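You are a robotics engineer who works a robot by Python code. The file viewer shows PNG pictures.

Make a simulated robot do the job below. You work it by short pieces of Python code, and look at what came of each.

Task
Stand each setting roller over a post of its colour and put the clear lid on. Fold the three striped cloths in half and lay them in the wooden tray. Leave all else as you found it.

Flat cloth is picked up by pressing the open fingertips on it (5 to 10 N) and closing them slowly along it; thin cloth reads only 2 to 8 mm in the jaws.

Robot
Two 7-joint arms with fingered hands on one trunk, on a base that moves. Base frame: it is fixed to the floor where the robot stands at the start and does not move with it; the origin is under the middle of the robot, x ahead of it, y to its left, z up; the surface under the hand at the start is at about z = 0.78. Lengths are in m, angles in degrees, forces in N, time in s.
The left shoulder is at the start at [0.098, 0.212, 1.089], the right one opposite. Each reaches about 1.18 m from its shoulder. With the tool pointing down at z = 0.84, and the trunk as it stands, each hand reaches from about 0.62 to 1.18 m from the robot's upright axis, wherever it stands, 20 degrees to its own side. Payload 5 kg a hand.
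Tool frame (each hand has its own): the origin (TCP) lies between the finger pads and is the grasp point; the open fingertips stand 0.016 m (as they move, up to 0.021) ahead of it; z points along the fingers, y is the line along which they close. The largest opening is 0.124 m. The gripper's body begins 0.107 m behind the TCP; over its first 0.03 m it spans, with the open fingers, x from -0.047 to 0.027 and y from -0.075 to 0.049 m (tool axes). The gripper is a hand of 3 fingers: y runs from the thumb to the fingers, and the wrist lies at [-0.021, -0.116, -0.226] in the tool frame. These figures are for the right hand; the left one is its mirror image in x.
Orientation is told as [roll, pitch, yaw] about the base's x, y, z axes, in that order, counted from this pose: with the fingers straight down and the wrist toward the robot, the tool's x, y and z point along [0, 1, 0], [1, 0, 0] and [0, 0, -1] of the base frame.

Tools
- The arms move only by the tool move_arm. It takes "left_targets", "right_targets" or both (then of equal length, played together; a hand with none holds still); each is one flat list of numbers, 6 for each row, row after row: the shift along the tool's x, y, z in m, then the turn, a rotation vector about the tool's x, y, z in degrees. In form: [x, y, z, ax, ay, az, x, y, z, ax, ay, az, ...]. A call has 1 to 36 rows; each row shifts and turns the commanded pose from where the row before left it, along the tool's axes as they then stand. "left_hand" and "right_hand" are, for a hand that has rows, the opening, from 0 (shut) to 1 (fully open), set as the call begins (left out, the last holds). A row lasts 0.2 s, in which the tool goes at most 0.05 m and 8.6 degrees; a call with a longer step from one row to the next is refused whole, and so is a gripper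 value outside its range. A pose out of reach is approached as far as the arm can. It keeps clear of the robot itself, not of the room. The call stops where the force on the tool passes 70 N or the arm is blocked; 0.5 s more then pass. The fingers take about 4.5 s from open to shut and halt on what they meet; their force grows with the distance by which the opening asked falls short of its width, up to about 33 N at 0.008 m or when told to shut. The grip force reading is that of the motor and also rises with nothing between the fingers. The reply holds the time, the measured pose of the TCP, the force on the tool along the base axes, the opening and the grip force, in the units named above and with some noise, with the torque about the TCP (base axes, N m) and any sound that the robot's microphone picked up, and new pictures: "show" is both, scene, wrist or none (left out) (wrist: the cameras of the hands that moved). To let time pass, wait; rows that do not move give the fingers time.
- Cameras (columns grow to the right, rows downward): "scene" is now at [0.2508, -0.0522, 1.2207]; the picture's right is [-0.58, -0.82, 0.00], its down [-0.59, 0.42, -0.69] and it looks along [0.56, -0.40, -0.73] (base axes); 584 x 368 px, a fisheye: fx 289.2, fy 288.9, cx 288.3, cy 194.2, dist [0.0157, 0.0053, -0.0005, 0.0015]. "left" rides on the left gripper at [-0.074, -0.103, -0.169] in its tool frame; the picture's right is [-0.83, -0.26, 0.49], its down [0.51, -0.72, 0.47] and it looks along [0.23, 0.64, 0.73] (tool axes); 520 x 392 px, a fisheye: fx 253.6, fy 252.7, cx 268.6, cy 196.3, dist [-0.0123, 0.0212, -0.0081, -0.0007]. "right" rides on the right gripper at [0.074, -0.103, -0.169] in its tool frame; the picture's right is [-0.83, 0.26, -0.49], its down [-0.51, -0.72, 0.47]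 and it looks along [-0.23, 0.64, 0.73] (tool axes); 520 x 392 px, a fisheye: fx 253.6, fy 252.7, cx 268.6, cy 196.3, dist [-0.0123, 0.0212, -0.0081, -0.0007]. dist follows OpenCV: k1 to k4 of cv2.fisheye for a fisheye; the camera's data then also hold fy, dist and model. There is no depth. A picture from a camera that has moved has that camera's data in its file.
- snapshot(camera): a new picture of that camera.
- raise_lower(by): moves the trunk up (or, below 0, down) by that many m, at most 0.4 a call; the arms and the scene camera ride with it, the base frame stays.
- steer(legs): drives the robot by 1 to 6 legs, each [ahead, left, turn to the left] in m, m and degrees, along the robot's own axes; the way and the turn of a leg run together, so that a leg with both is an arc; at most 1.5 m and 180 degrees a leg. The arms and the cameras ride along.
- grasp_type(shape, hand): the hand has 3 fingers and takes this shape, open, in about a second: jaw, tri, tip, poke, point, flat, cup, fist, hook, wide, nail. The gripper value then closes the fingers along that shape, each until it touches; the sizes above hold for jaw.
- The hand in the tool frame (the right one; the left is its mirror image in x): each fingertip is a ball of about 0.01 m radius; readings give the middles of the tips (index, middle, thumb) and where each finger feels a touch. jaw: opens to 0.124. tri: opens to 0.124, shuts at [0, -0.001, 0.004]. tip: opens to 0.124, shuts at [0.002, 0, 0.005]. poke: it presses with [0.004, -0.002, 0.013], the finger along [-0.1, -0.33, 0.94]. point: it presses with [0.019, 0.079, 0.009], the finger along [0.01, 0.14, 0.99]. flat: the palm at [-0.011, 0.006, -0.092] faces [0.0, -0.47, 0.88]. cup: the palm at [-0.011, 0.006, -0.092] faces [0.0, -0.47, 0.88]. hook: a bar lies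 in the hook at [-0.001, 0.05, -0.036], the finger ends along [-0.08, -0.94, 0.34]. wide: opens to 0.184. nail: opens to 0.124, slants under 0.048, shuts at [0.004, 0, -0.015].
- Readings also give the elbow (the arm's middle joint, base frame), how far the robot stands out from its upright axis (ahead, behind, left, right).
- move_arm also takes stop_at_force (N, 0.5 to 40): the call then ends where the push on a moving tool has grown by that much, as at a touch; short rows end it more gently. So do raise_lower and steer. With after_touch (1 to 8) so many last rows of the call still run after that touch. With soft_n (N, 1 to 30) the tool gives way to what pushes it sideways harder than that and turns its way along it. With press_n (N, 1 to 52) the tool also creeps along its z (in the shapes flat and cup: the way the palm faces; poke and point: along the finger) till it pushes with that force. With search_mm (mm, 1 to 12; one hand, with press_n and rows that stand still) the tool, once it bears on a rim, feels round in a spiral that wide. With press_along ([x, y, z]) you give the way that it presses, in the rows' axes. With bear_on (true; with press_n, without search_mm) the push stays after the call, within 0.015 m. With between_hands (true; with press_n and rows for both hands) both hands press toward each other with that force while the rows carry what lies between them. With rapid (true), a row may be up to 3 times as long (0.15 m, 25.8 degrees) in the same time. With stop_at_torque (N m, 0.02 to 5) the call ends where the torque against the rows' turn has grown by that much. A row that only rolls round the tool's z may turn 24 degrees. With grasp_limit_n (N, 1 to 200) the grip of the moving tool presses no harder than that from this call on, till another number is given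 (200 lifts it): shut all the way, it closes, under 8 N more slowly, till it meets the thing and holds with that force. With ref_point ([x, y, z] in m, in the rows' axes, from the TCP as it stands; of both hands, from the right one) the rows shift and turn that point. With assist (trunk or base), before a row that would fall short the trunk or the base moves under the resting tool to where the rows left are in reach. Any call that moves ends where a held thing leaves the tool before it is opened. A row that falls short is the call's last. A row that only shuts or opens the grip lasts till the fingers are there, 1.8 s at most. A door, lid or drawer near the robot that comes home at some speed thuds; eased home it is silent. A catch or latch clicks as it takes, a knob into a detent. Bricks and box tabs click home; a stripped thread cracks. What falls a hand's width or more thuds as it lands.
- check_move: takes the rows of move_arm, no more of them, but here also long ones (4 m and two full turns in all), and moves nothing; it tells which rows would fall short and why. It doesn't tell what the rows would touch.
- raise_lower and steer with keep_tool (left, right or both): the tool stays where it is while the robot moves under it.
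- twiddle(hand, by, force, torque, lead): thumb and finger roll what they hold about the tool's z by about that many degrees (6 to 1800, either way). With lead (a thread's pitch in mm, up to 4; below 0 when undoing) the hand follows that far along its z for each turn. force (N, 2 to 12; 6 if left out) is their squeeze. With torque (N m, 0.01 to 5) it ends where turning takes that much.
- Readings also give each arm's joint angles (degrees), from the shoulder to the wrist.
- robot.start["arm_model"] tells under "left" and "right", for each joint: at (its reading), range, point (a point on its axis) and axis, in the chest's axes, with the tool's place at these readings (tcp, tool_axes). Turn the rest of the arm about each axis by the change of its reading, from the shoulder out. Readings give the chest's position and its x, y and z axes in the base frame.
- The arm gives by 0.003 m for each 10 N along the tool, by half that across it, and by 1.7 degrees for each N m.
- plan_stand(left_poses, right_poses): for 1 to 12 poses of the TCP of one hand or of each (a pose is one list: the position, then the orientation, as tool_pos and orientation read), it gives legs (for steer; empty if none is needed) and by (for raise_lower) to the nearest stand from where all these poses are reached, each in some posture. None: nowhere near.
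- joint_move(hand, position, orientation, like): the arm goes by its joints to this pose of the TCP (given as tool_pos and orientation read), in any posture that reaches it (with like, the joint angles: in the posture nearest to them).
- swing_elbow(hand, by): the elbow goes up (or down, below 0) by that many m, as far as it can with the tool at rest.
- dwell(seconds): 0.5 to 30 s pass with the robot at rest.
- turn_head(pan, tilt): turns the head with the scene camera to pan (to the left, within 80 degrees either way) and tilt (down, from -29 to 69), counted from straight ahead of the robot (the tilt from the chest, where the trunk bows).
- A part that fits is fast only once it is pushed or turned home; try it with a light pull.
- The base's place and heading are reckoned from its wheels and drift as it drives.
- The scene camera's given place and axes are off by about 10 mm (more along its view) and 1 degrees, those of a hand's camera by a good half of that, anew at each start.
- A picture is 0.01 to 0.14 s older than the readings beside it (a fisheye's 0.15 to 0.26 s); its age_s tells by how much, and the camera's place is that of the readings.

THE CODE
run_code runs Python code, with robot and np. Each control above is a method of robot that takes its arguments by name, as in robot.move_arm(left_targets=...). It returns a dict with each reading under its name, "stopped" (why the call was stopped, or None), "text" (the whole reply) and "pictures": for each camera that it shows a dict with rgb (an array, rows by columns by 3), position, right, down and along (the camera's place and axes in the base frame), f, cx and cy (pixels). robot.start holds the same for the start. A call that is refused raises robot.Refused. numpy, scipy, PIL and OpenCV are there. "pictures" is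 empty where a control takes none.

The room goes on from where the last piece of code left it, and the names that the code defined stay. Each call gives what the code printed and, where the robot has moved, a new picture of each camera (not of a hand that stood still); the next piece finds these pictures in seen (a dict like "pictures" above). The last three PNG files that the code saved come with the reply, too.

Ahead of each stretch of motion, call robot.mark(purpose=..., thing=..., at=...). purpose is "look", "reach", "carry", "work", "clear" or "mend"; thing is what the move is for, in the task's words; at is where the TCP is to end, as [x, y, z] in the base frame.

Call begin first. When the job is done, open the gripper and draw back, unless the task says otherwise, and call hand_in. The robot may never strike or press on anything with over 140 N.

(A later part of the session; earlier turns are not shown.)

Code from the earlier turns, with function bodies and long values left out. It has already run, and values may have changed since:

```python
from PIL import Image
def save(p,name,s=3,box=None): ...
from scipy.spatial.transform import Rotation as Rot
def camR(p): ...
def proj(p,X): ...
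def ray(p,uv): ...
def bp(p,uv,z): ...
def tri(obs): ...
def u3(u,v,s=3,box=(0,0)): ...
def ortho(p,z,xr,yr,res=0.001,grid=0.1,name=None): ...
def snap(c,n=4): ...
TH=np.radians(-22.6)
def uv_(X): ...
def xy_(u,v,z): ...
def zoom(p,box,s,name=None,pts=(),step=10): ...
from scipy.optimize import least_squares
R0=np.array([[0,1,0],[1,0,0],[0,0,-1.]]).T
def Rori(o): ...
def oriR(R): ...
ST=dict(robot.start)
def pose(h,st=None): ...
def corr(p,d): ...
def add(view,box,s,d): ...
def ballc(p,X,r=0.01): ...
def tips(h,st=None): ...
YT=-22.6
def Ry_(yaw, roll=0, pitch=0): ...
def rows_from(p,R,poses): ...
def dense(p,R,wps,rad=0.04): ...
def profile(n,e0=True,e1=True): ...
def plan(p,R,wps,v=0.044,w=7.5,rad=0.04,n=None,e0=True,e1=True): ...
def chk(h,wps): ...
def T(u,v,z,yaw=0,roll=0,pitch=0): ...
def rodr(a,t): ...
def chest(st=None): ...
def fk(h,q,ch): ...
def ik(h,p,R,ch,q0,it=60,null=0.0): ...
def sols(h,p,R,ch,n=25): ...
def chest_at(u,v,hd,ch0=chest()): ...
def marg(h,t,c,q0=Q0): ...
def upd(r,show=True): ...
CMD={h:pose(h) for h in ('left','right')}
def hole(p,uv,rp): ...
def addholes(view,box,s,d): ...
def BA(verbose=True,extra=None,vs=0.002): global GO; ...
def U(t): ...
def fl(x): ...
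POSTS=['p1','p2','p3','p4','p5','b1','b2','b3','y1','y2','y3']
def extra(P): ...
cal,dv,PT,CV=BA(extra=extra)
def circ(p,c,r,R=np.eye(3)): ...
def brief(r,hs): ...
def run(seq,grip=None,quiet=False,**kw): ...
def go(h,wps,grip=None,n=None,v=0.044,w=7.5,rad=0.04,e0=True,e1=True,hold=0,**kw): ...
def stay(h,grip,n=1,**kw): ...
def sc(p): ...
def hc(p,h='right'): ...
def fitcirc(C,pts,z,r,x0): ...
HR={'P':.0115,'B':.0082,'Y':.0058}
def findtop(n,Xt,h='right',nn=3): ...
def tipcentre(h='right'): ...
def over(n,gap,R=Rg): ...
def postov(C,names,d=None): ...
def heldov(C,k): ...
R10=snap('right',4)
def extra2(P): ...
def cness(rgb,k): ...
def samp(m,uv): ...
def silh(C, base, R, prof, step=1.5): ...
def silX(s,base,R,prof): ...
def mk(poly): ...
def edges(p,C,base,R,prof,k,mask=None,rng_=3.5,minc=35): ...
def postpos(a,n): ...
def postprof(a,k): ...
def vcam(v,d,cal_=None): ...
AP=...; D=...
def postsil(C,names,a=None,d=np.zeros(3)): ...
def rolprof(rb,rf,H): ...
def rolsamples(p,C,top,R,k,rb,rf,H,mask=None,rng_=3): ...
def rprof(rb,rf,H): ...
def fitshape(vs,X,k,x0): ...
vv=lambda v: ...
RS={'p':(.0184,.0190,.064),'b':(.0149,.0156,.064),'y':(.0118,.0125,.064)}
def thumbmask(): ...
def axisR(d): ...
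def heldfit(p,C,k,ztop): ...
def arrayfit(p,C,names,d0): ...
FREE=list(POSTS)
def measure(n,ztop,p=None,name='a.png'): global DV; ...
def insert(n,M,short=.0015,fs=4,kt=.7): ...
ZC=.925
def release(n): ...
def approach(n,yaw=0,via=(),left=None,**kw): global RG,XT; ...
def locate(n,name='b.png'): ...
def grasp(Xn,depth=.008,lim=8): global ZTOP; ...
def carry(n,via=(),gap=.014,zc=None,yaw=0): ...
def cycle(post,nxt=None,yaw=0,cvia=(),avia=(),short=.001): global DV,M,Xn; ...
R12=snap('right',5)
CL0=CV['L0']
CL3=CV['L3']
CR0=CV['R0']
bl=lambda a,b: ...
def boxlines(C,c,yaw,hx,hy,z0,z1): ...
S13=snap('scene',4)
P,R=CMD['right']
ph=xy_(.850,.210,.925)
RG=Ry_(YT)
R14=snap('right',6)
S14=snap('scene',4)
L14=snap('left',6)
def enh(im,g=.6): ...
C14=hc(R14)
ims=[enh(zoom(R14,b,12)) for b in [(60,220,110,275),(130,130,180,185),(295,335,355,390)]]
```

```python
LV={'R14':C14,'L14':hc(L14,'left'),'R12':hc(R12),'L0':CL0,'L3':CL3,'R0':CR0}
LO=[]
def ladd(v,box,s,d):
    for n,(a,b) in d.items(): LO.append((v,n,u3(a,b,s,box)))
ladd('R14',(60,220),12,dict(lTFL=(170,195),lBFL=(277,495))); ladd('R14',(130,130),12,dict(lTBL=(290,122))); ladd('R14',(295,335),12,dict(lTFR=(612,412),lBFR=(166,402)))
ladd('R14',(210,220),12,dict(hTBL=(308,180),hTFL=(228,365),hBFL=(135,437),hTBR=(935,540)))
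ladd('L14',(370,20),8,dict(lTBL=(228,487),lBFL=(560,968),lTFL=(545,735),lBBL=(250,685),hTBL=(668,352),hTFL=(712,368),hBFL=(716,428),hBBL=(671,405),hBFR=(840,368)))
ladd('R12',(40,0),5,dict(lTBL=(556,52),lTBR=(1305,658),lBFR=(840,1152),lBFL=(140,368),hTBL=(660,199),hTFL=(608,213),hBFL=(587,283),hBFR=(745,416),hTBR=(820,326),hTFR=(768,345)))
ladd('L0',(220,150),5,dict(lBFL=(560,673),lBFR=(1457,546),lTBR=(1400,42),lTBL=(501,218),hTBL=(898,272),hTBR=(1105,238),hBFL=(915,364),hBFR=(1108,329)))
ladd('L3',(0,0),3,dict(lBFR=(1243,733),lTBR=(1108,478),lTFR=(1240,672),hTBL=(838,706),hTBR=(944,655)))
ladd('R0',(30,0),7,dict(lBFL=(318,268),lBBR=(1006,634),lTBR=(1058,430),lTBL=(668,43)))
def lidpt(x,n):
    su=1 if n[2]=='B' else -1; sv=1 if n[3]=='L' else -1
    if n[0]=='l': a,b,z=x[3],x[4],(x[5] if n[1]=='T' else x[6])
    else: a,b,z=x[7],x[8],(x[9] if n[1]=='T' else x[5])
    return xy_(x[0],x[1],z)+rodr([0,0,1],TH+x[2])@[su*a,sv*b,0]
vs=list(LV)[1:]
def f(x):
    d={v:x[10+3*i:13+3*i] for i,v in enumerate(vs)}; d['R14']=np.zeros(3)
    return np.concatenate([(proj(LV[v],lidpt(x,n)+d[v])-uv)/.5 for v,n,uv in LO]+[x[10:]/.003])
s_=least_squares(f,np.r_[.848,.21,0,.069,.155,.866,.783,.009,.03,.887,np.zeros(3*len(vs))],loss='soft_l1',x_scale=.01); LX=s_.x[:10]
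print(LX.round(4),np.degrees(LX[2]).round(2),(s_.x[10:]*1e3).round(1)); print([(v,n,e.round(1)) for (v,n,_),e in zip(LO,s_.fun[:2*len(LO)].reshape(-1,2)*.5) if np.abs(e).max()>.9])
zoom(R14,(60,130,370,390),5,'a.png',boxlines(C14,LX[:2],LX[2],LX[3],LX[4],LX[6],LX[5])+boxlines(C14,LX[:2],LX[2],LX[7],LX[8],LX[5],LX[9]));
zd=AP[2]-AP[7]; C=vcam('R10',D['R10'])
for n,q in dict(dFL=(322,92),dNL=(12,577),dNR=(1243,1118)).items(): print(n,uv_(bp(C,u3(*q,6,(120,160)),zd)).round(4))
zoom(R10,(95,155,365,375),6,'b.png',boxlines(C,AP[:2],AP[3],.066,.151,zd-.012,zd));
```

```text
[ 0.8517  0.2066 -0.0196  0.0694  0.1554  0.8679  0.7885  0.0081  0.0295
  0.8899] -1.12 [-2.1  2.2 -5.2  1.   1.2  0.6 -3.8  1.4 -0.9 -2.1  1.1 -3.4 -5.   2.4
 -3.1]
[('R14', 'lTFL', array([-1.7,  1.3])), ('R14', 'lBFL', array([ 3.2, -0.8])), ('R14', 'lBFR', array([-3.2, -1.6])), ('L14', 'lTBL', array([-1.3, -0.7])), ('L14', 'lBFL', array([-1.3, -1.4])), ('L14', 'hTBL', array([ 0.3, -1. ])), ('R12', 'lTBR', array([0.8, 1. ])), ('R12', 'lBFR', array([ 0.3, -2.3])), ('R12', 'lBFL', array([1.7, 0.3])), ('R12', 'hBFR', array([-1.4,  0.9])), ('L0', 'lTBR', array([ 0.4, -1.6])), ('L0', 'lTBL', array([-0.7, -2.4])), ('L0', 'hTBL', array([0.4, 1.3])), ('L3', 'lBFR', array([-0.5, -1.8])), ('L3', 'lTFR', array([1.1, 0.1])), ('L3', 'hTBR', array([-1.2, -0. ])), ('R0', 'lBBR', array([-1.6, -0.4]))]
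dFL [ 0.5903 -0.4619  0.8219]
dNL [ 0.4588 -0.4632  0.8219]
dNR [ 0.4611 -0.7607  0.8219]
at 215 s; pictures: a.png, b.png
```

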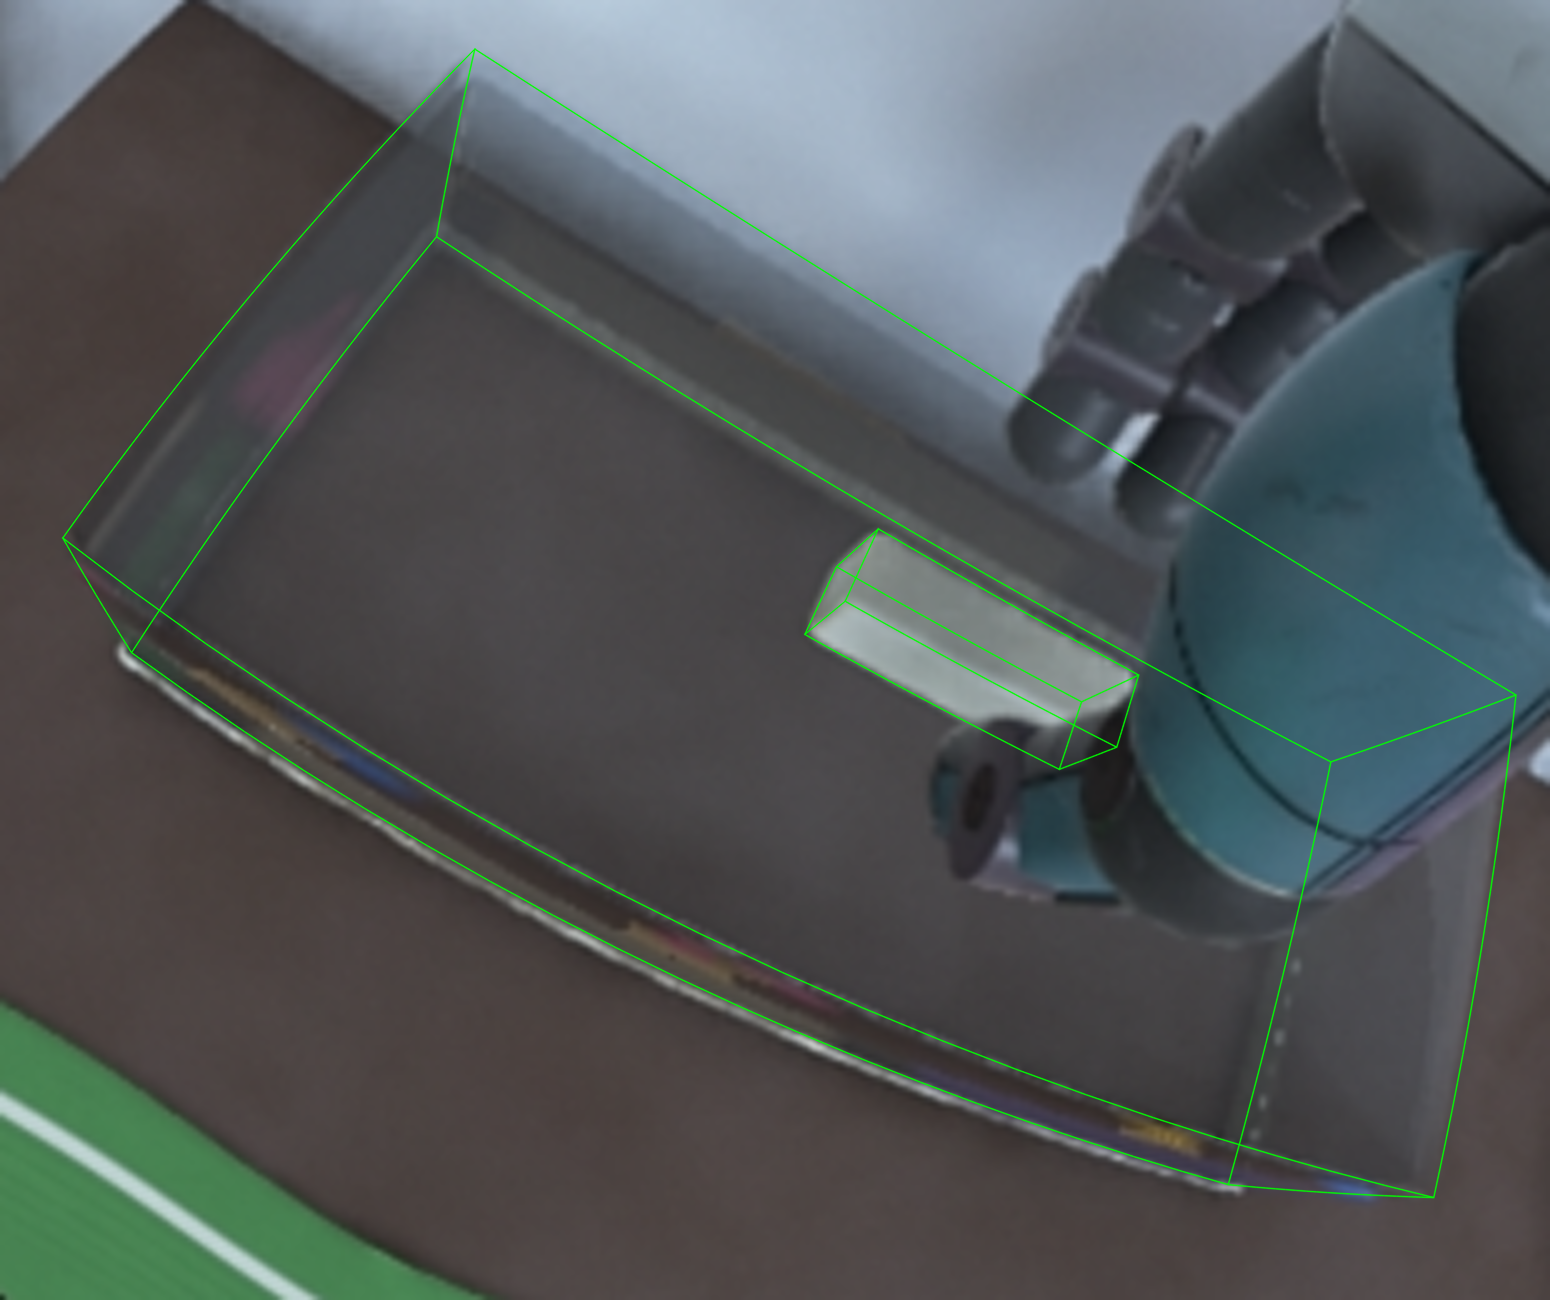

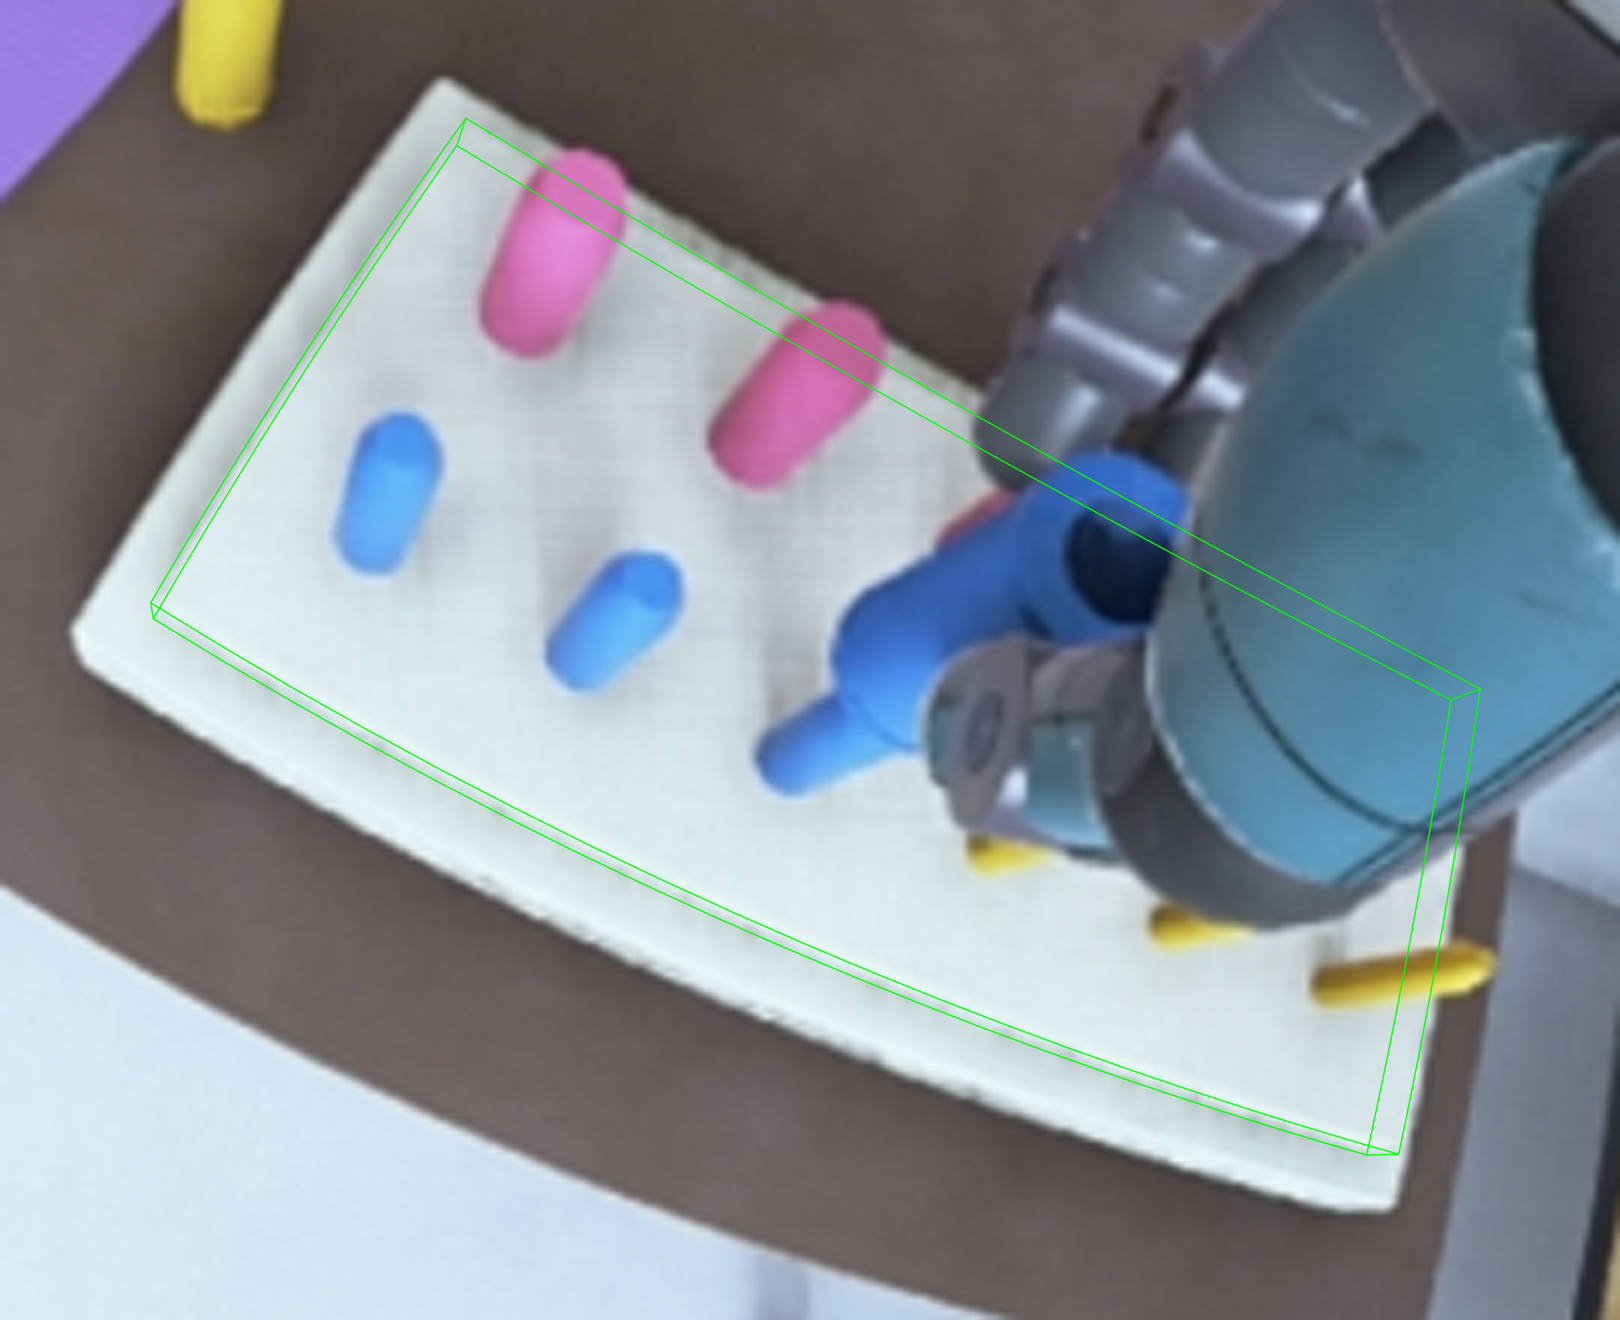

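```python
def lidpt(x,n):
    su=1 if n[2]=='B' else -1; sv=1 if n[3]=='L' else -1
    if n[0]=='l': a,b,z=(x[3],x[4],x[5]) if n[1]=='T' else (x[3]+x[10],x[4]+x[10],x[6])
    else: a,b,z=x[7],x[8],(x[9] if n[1]=='T' else x[5])
    return xy_(x[0],x[1],z)+rodr([0,0,1],TH+x[2])@[su*a,sv*b,0]
def f(x):
    d={v:x[11+3*i:14+3*i] for i,v in enumerate(vs)}; d['R14']=np.zeros(3)
    return np.concatenate([(proj(LV[v],lidpt(x,n)+d[v])-uv)/.5 for v,n,uv in LO]+[x[11:]/.003])
s_=least_squares(f,np.r_[LX,.002,np.zeros(3*len(vs))],loss='soft_l1',x_scale=.01); LX=s_.x[:11]
print(LX.round(4),np.degrees(LX[2]).round(2),(s_.x[11:]*1e3).round(1)); print([(v,n,e.round(1)) for (v,n,_),e in zip(LO,s_.fun[:2*len(LO)].reshape(-1,2)*.5) if np.abs(e).max()>.9])
def lidlines(C,x): return boxlines(C,x[:2],x[2],x[3],x[4],x[6],x[5])[1::3]+boxlines(C,x[:2],x[2],x[3]+x[10],x[4]+x[10],x[6],x[6])[::3]+boxlines(C,x[:2],x[2],x[7],x[8],x[5],x[9])
zoom(R14,(60,130,370,390),4,'a.png',lidlines(C14,LX));
```

```text
[ 0.851   0.2071 -0.0204  0.0677  0.1536  0.8701  0.7899  0.0082  0.0294
  0.8913  0.0035] -1.17 [-1.8  1.6 -7.3  1.4  0.3 -0.7 -2.8  0.4 -3.2 -2.8  0.7 -2.7 -2.7  1.3
 -5.5]
[('R14', 'lTFR', array([ 0.9, -0.9])), ('R14', 'lBFR', array([-2.4,  0.4])), ('L14', 'lBFL', array([-1.4, -0.2])), ('R12', 'hBFR', array([-1.2,  0.4])), ('L0', 'lTBL', array([ 0.4, -2. ])), ('L0', 'hTBL', array([0.4, 1.1])), ('L3', 'lBFR', array([ 1.3, -1.2])), ('L3', 'hTBR', array([-1.4, -0. ]))]
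at 215 s; pictures: a.png
```

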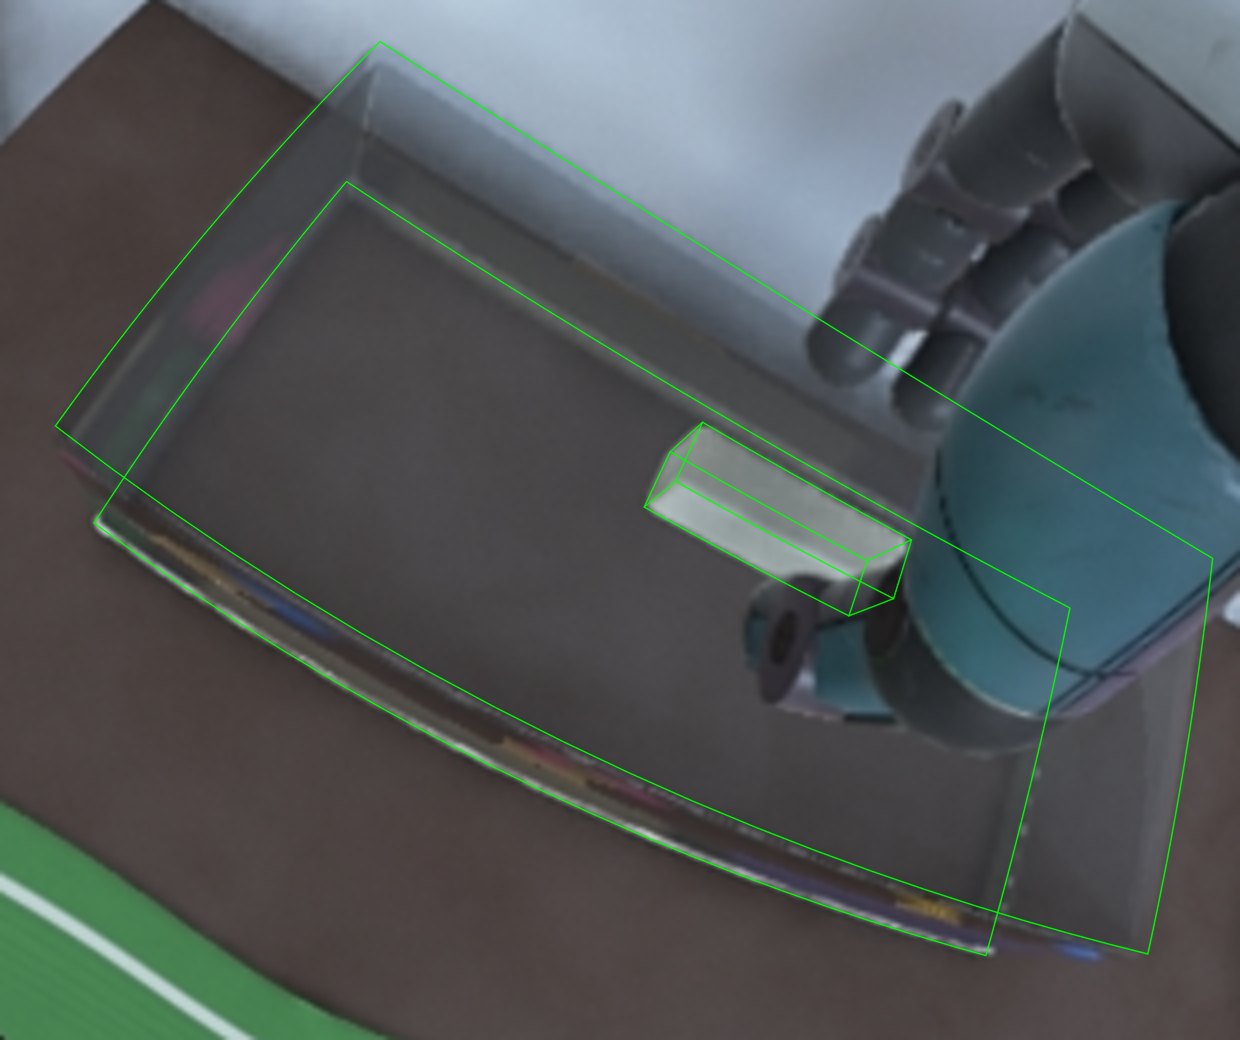

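```python
CMD['right']=pose('right')
RG=Ry_(YT-1.17); pg=xy_(.851,.2071,.8855)-RG@[-.002,-.0005,0]
go('right',[(pg+[0,0,.02],RG,.01),(pg,RG)],n=5,grip=.033/.124,quiet=True)
r=stay('right',0.0,grasp_limit_n=22); print(ST['right_fingertips'])
R15=snap('right',5); C15=hc(R15)
zoom(R15,(40,100,400,392),4,'a.png',lidlines(C15,LX));
```

```text
t=217.8 stopped=None
 right uvz=[0.8514 0.2085 0.8866] ori=[-0.1  0.  -1. ] F=[0.8, -1.2, 3.2] w=0.0135 gf=22.3 q=[129  20 -92  80  60 -72  65] cmd-meas=[ 0.3  0.5 -1.1]
  | left_mean force: [0.04, -0.35, -0.07]
  | right_mean force: [0.76, -1.09, 2.59]
  | right_touch: [[0.0091, 0.0098, 0.0069], [-0.0154, 0.0086, 0.0042], [0.0001, -0.009, 0.0034]]
  | right joints allow a turn about the tool's z of: [100.0, -120.0]
[[0.0078, 0.0152, 0.0051], [-0.0147, 0.0158, 0.0042], [0.0, -0.0161, 0.0032]]
at 218 s; pictures: scene, right, a.png
```

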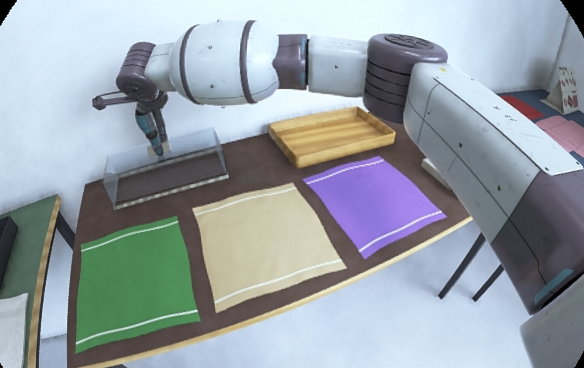

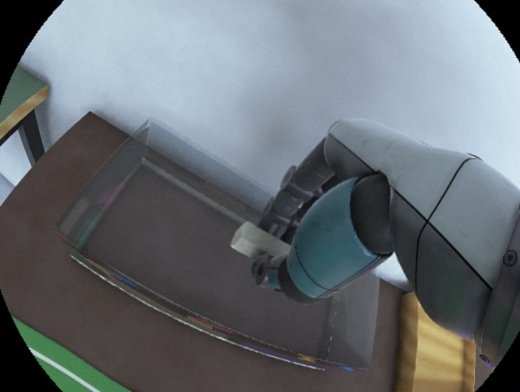

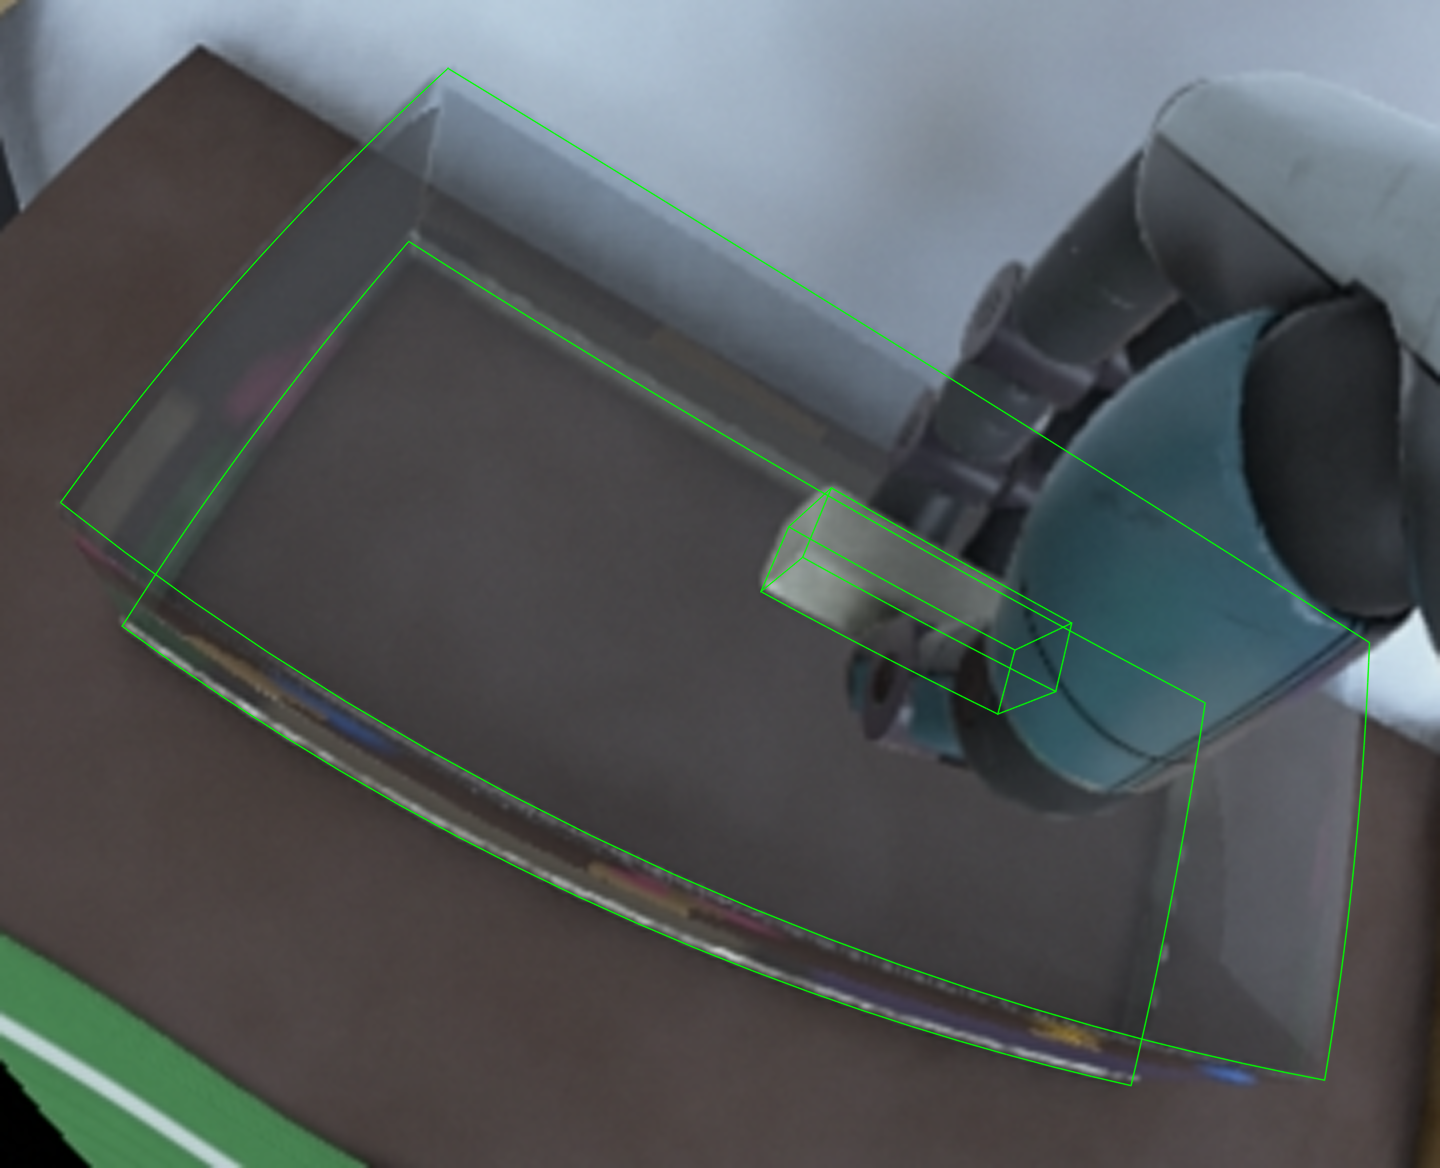

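```python
P,R=pose('right'); LT=R.T@(xy_(LX[0],LX[1],LX[6])-P); LR=R.T@rodr([0,0,1],TH+LX[2]); print(LT,Rot.from_matrix(R0@LR).as_euler('xyz',degrees=True))
CMD['right']=(P,CMD['right'][1])
Rb=rodr([0,0,1],TH+AP[3])@LR.T
def lidat(z): return xy_(AP[0],AP[1],z)-Rb@LT
robot.mark(purpose='carry',thing='clear lid onto the roller base',at=fl(lidat(.812)))
r=go('right',[(P+xy_(-.01,0,.10),R,.05),(lidat(.925),Rb,.02),(lidat(.903),Rb)],v=.036)
R16=snap('right',5); C16=hc(R16); S16=snap('scene',4)
def lidx():
    P,R=pose('right'); c=P+R@LT; Q=R@LR; return c,Q
def lid3(C,c,Q):
    o=[]; cs=[(-1,-1),(-1,1),(1,1),(1,-1),(-1,-1)]
    for a,b,z in ((LX[3]+LX[10],LX[4]+LX[10],0),(LX[3],LX[4],LX[5]-LX[6]),(LX[7],LX[8],LX[9]-LX[6])):
        X=np.array([c+Q@[s[0]*a,s[1]*b,z] for s in cs]); o.append(proj(C,np.concatenate([X[i]+(X[i+1]-X[i])*np.linspace(0,1,20)[:,None] for i in range(4)])))
    return o
def decklines(C,d=np.zeros(3)):
    c=AP[:2]-uv_(d)[:2]; return boxlines(C,c,AP[3],.0655,.149,zd-.012,zd-d[2])[1::3]
zoom(R16,(40,100,400,392),4,'a.png',lid3(C16,*lidx())+decklines(C16)); zoom(S16,(400,60,560,210),7,'b.png');
```

```text
[-0.00129665 -0.00047177  0.09668469] [ 0.09999957  0.00029199 -0.16729964]
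t=224.8 stopped=None
 right uvz=[ 0.5263 -0.6092  1.0014] ori=[-0.3  0.2  0.2] F=[-0.1, -0.4, -4.2] w=0.0135 gf=21.8 q=[137  96 -82  86  94 -72 -11] cmd-meas=[-0.9 -0.4 -1.7]
  | right_touch: [[0.0084, 0.0095, 0.0043], [-0.0155, 0.0089, 0.004], [0.0, -0.0088, 0.0023]]
  | right joints allow a turn about the tool's z of: [100.0, -80.0]
at 225 s; pictures: scene, right, a.png, b.png
```

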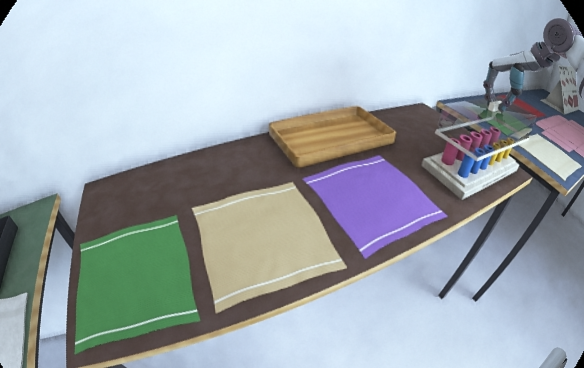

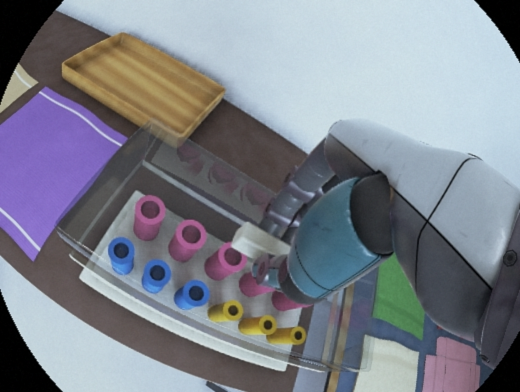

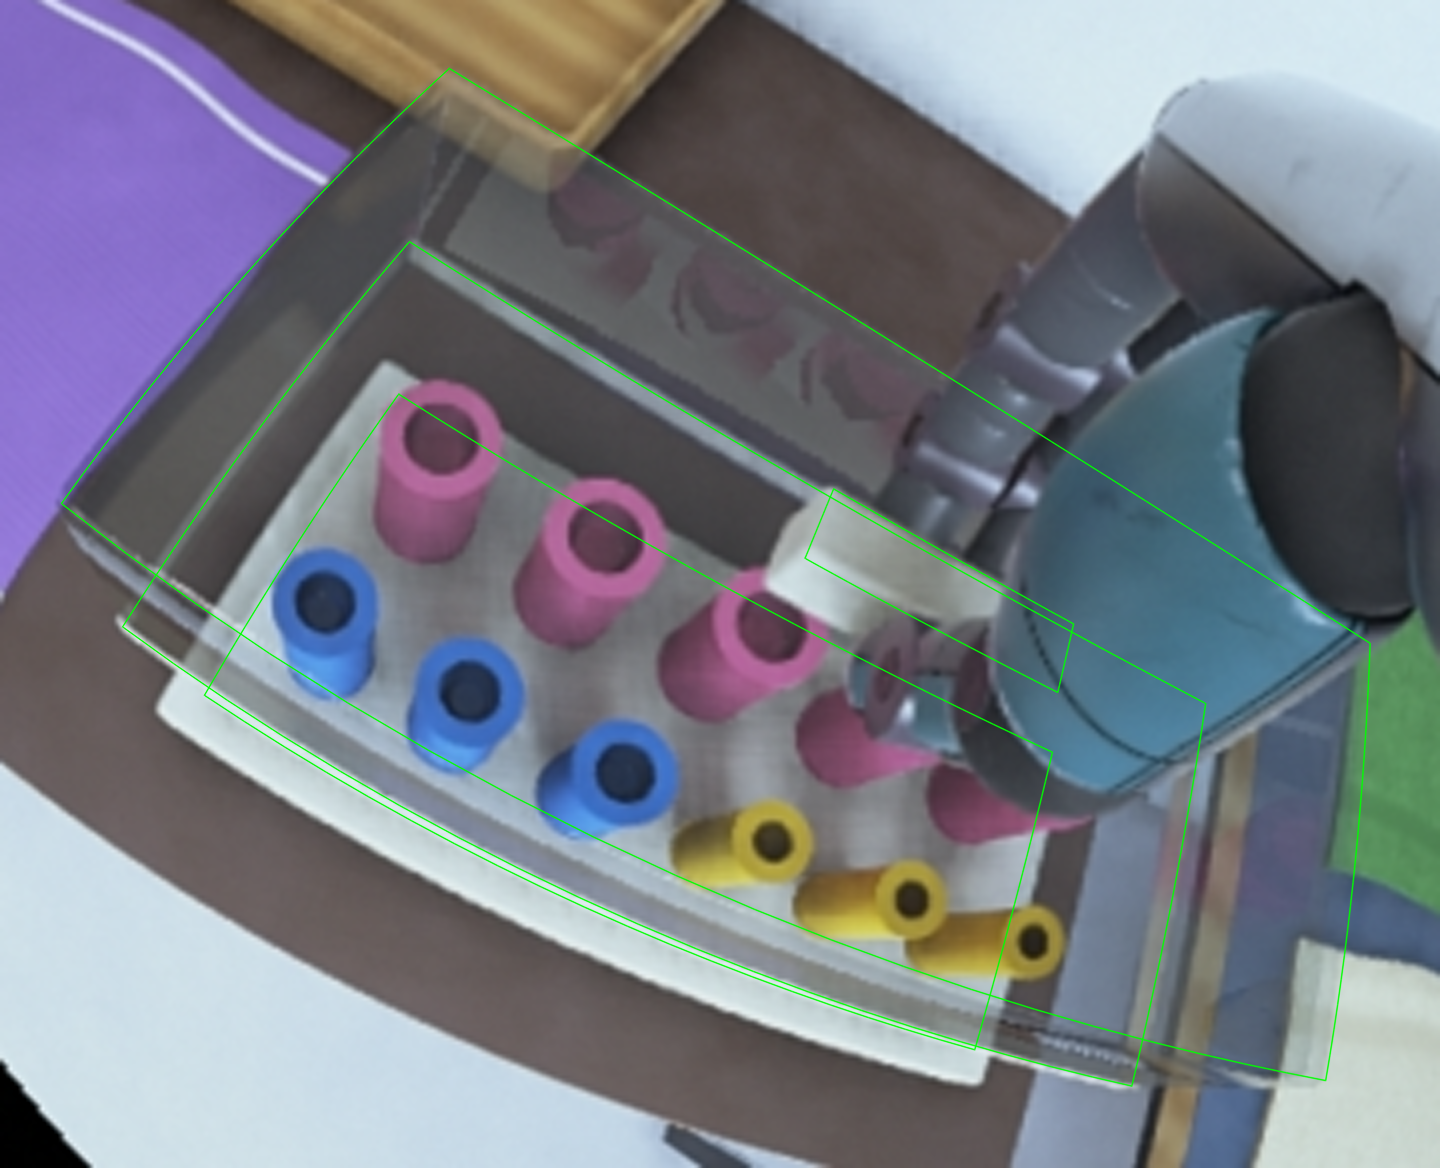

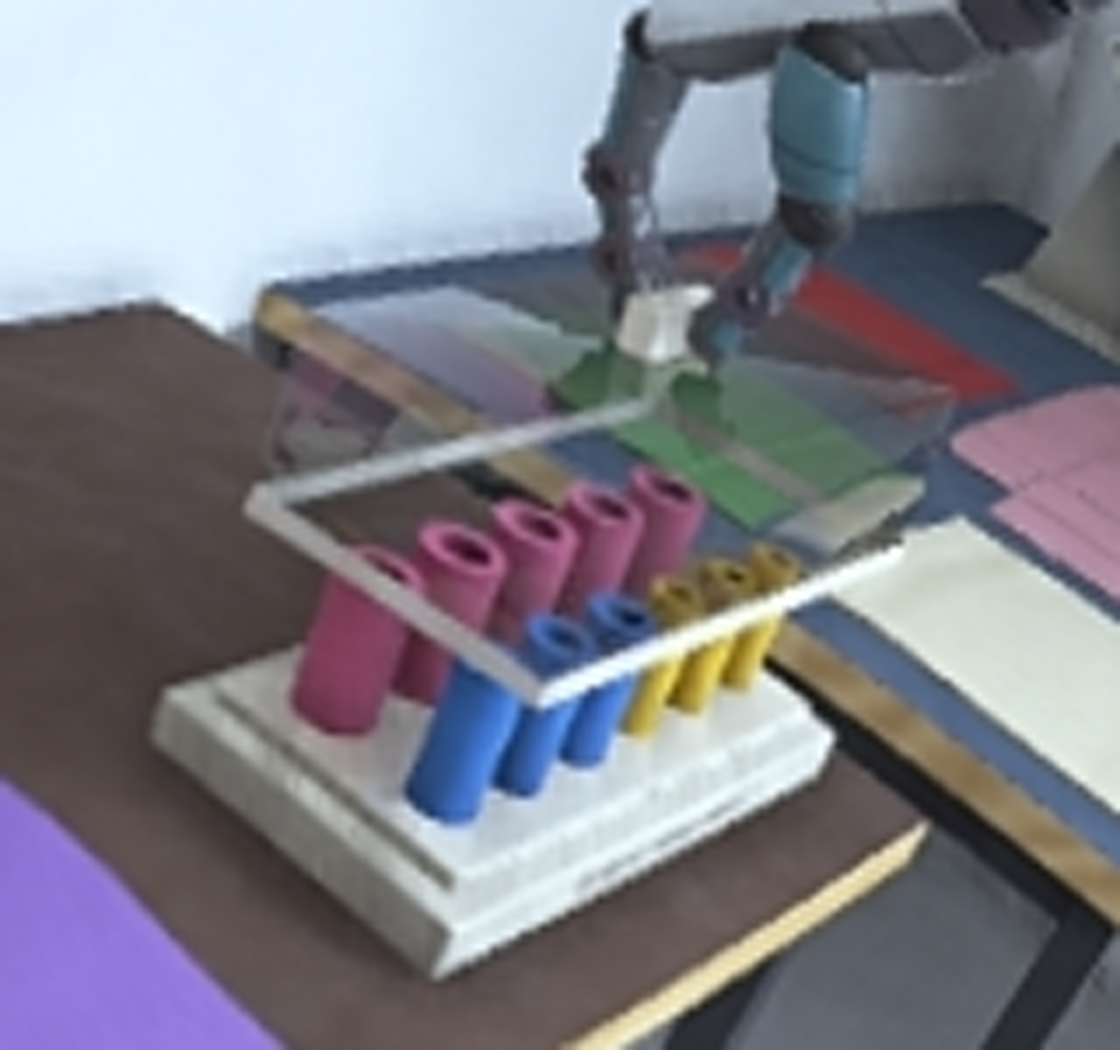

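```python
def rolcheck(p,C,names):
    out={}
    for n in names:
        X=PT[n].copy(); X[2]=zd+.064; uv=proj(C,X); rp=HR[n[0].upper()]*C['f']/np.linalg.norm(X-C['position']); q=hole(p,uv,rp)
        if q is not None: out[n]=(uv_(bp(C,q,X[2])-X)[:2]*1e3).round(1)
    return out
o=rolcheck(R16,C16,['p1','p2','b1','b2','b3','y1','y2','y3']); print(o,np.mean(list(o.values()),0))
Cs=sc(S16); zoom(S16,(420,115,530,205),10,'b.png',[circ(Cs,np.r_[PT[n][:2],zd+.064],RS[n[0]][1]) for n in POSTS]+[circ(Cs,np.r_[PT[n][:2],zd],RS[n[0]][1]) for n in ('p1','b1')]+lid3(Cs,*lidx())[:1]);
r=go('right',[(lidat(.834)+[0,0,-.001],Rb)],n=6)
R17=snap('right',6); C17=hc(R17); S17=snap('scene',6); Cs=sc(S17)
zoom(R17,(50,130,370,392),5,'a.png'); zoom(S17,(415,115,535,205),11,'c.png');
```

```text
{'p1': array([-0.4,  0.5]), 'p2': array([-0.6,  0.4]), 'b1': array([ 0.5, -0.4]), 'b2': array([-0.2,  0.4]), 'b3': array([ 0. , -0.1]), 'y1': array([0.1, 0.4]), 'y2': array([-0.1, -0.2]), 'y3': array([0.5, 0.6])} [-0.025  0.2  ]
t=226.4 stopped=None
 right uvz=[ 0.5264 -0.6097  0.9312] ori=[-0.3  0.3  0.7] F=[0.2, -0.3, -4.1] w=0.0135 gf=22.0 q=[131  98 -86  87  96 -63 -12] cmd-meas=[-0.8  0.1 -1.5]
  | right_touch: [[0.0082, 0.0095, 0.005], [-0.0154, 0.009, 0.0039], [0.0004, -0.0093, 0.0029]]
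  | right joints allow a turn about the tool's z of: [120.0, -100.0]
at 226 s; pictures: scene, right, b.png, a.png, c.png
```

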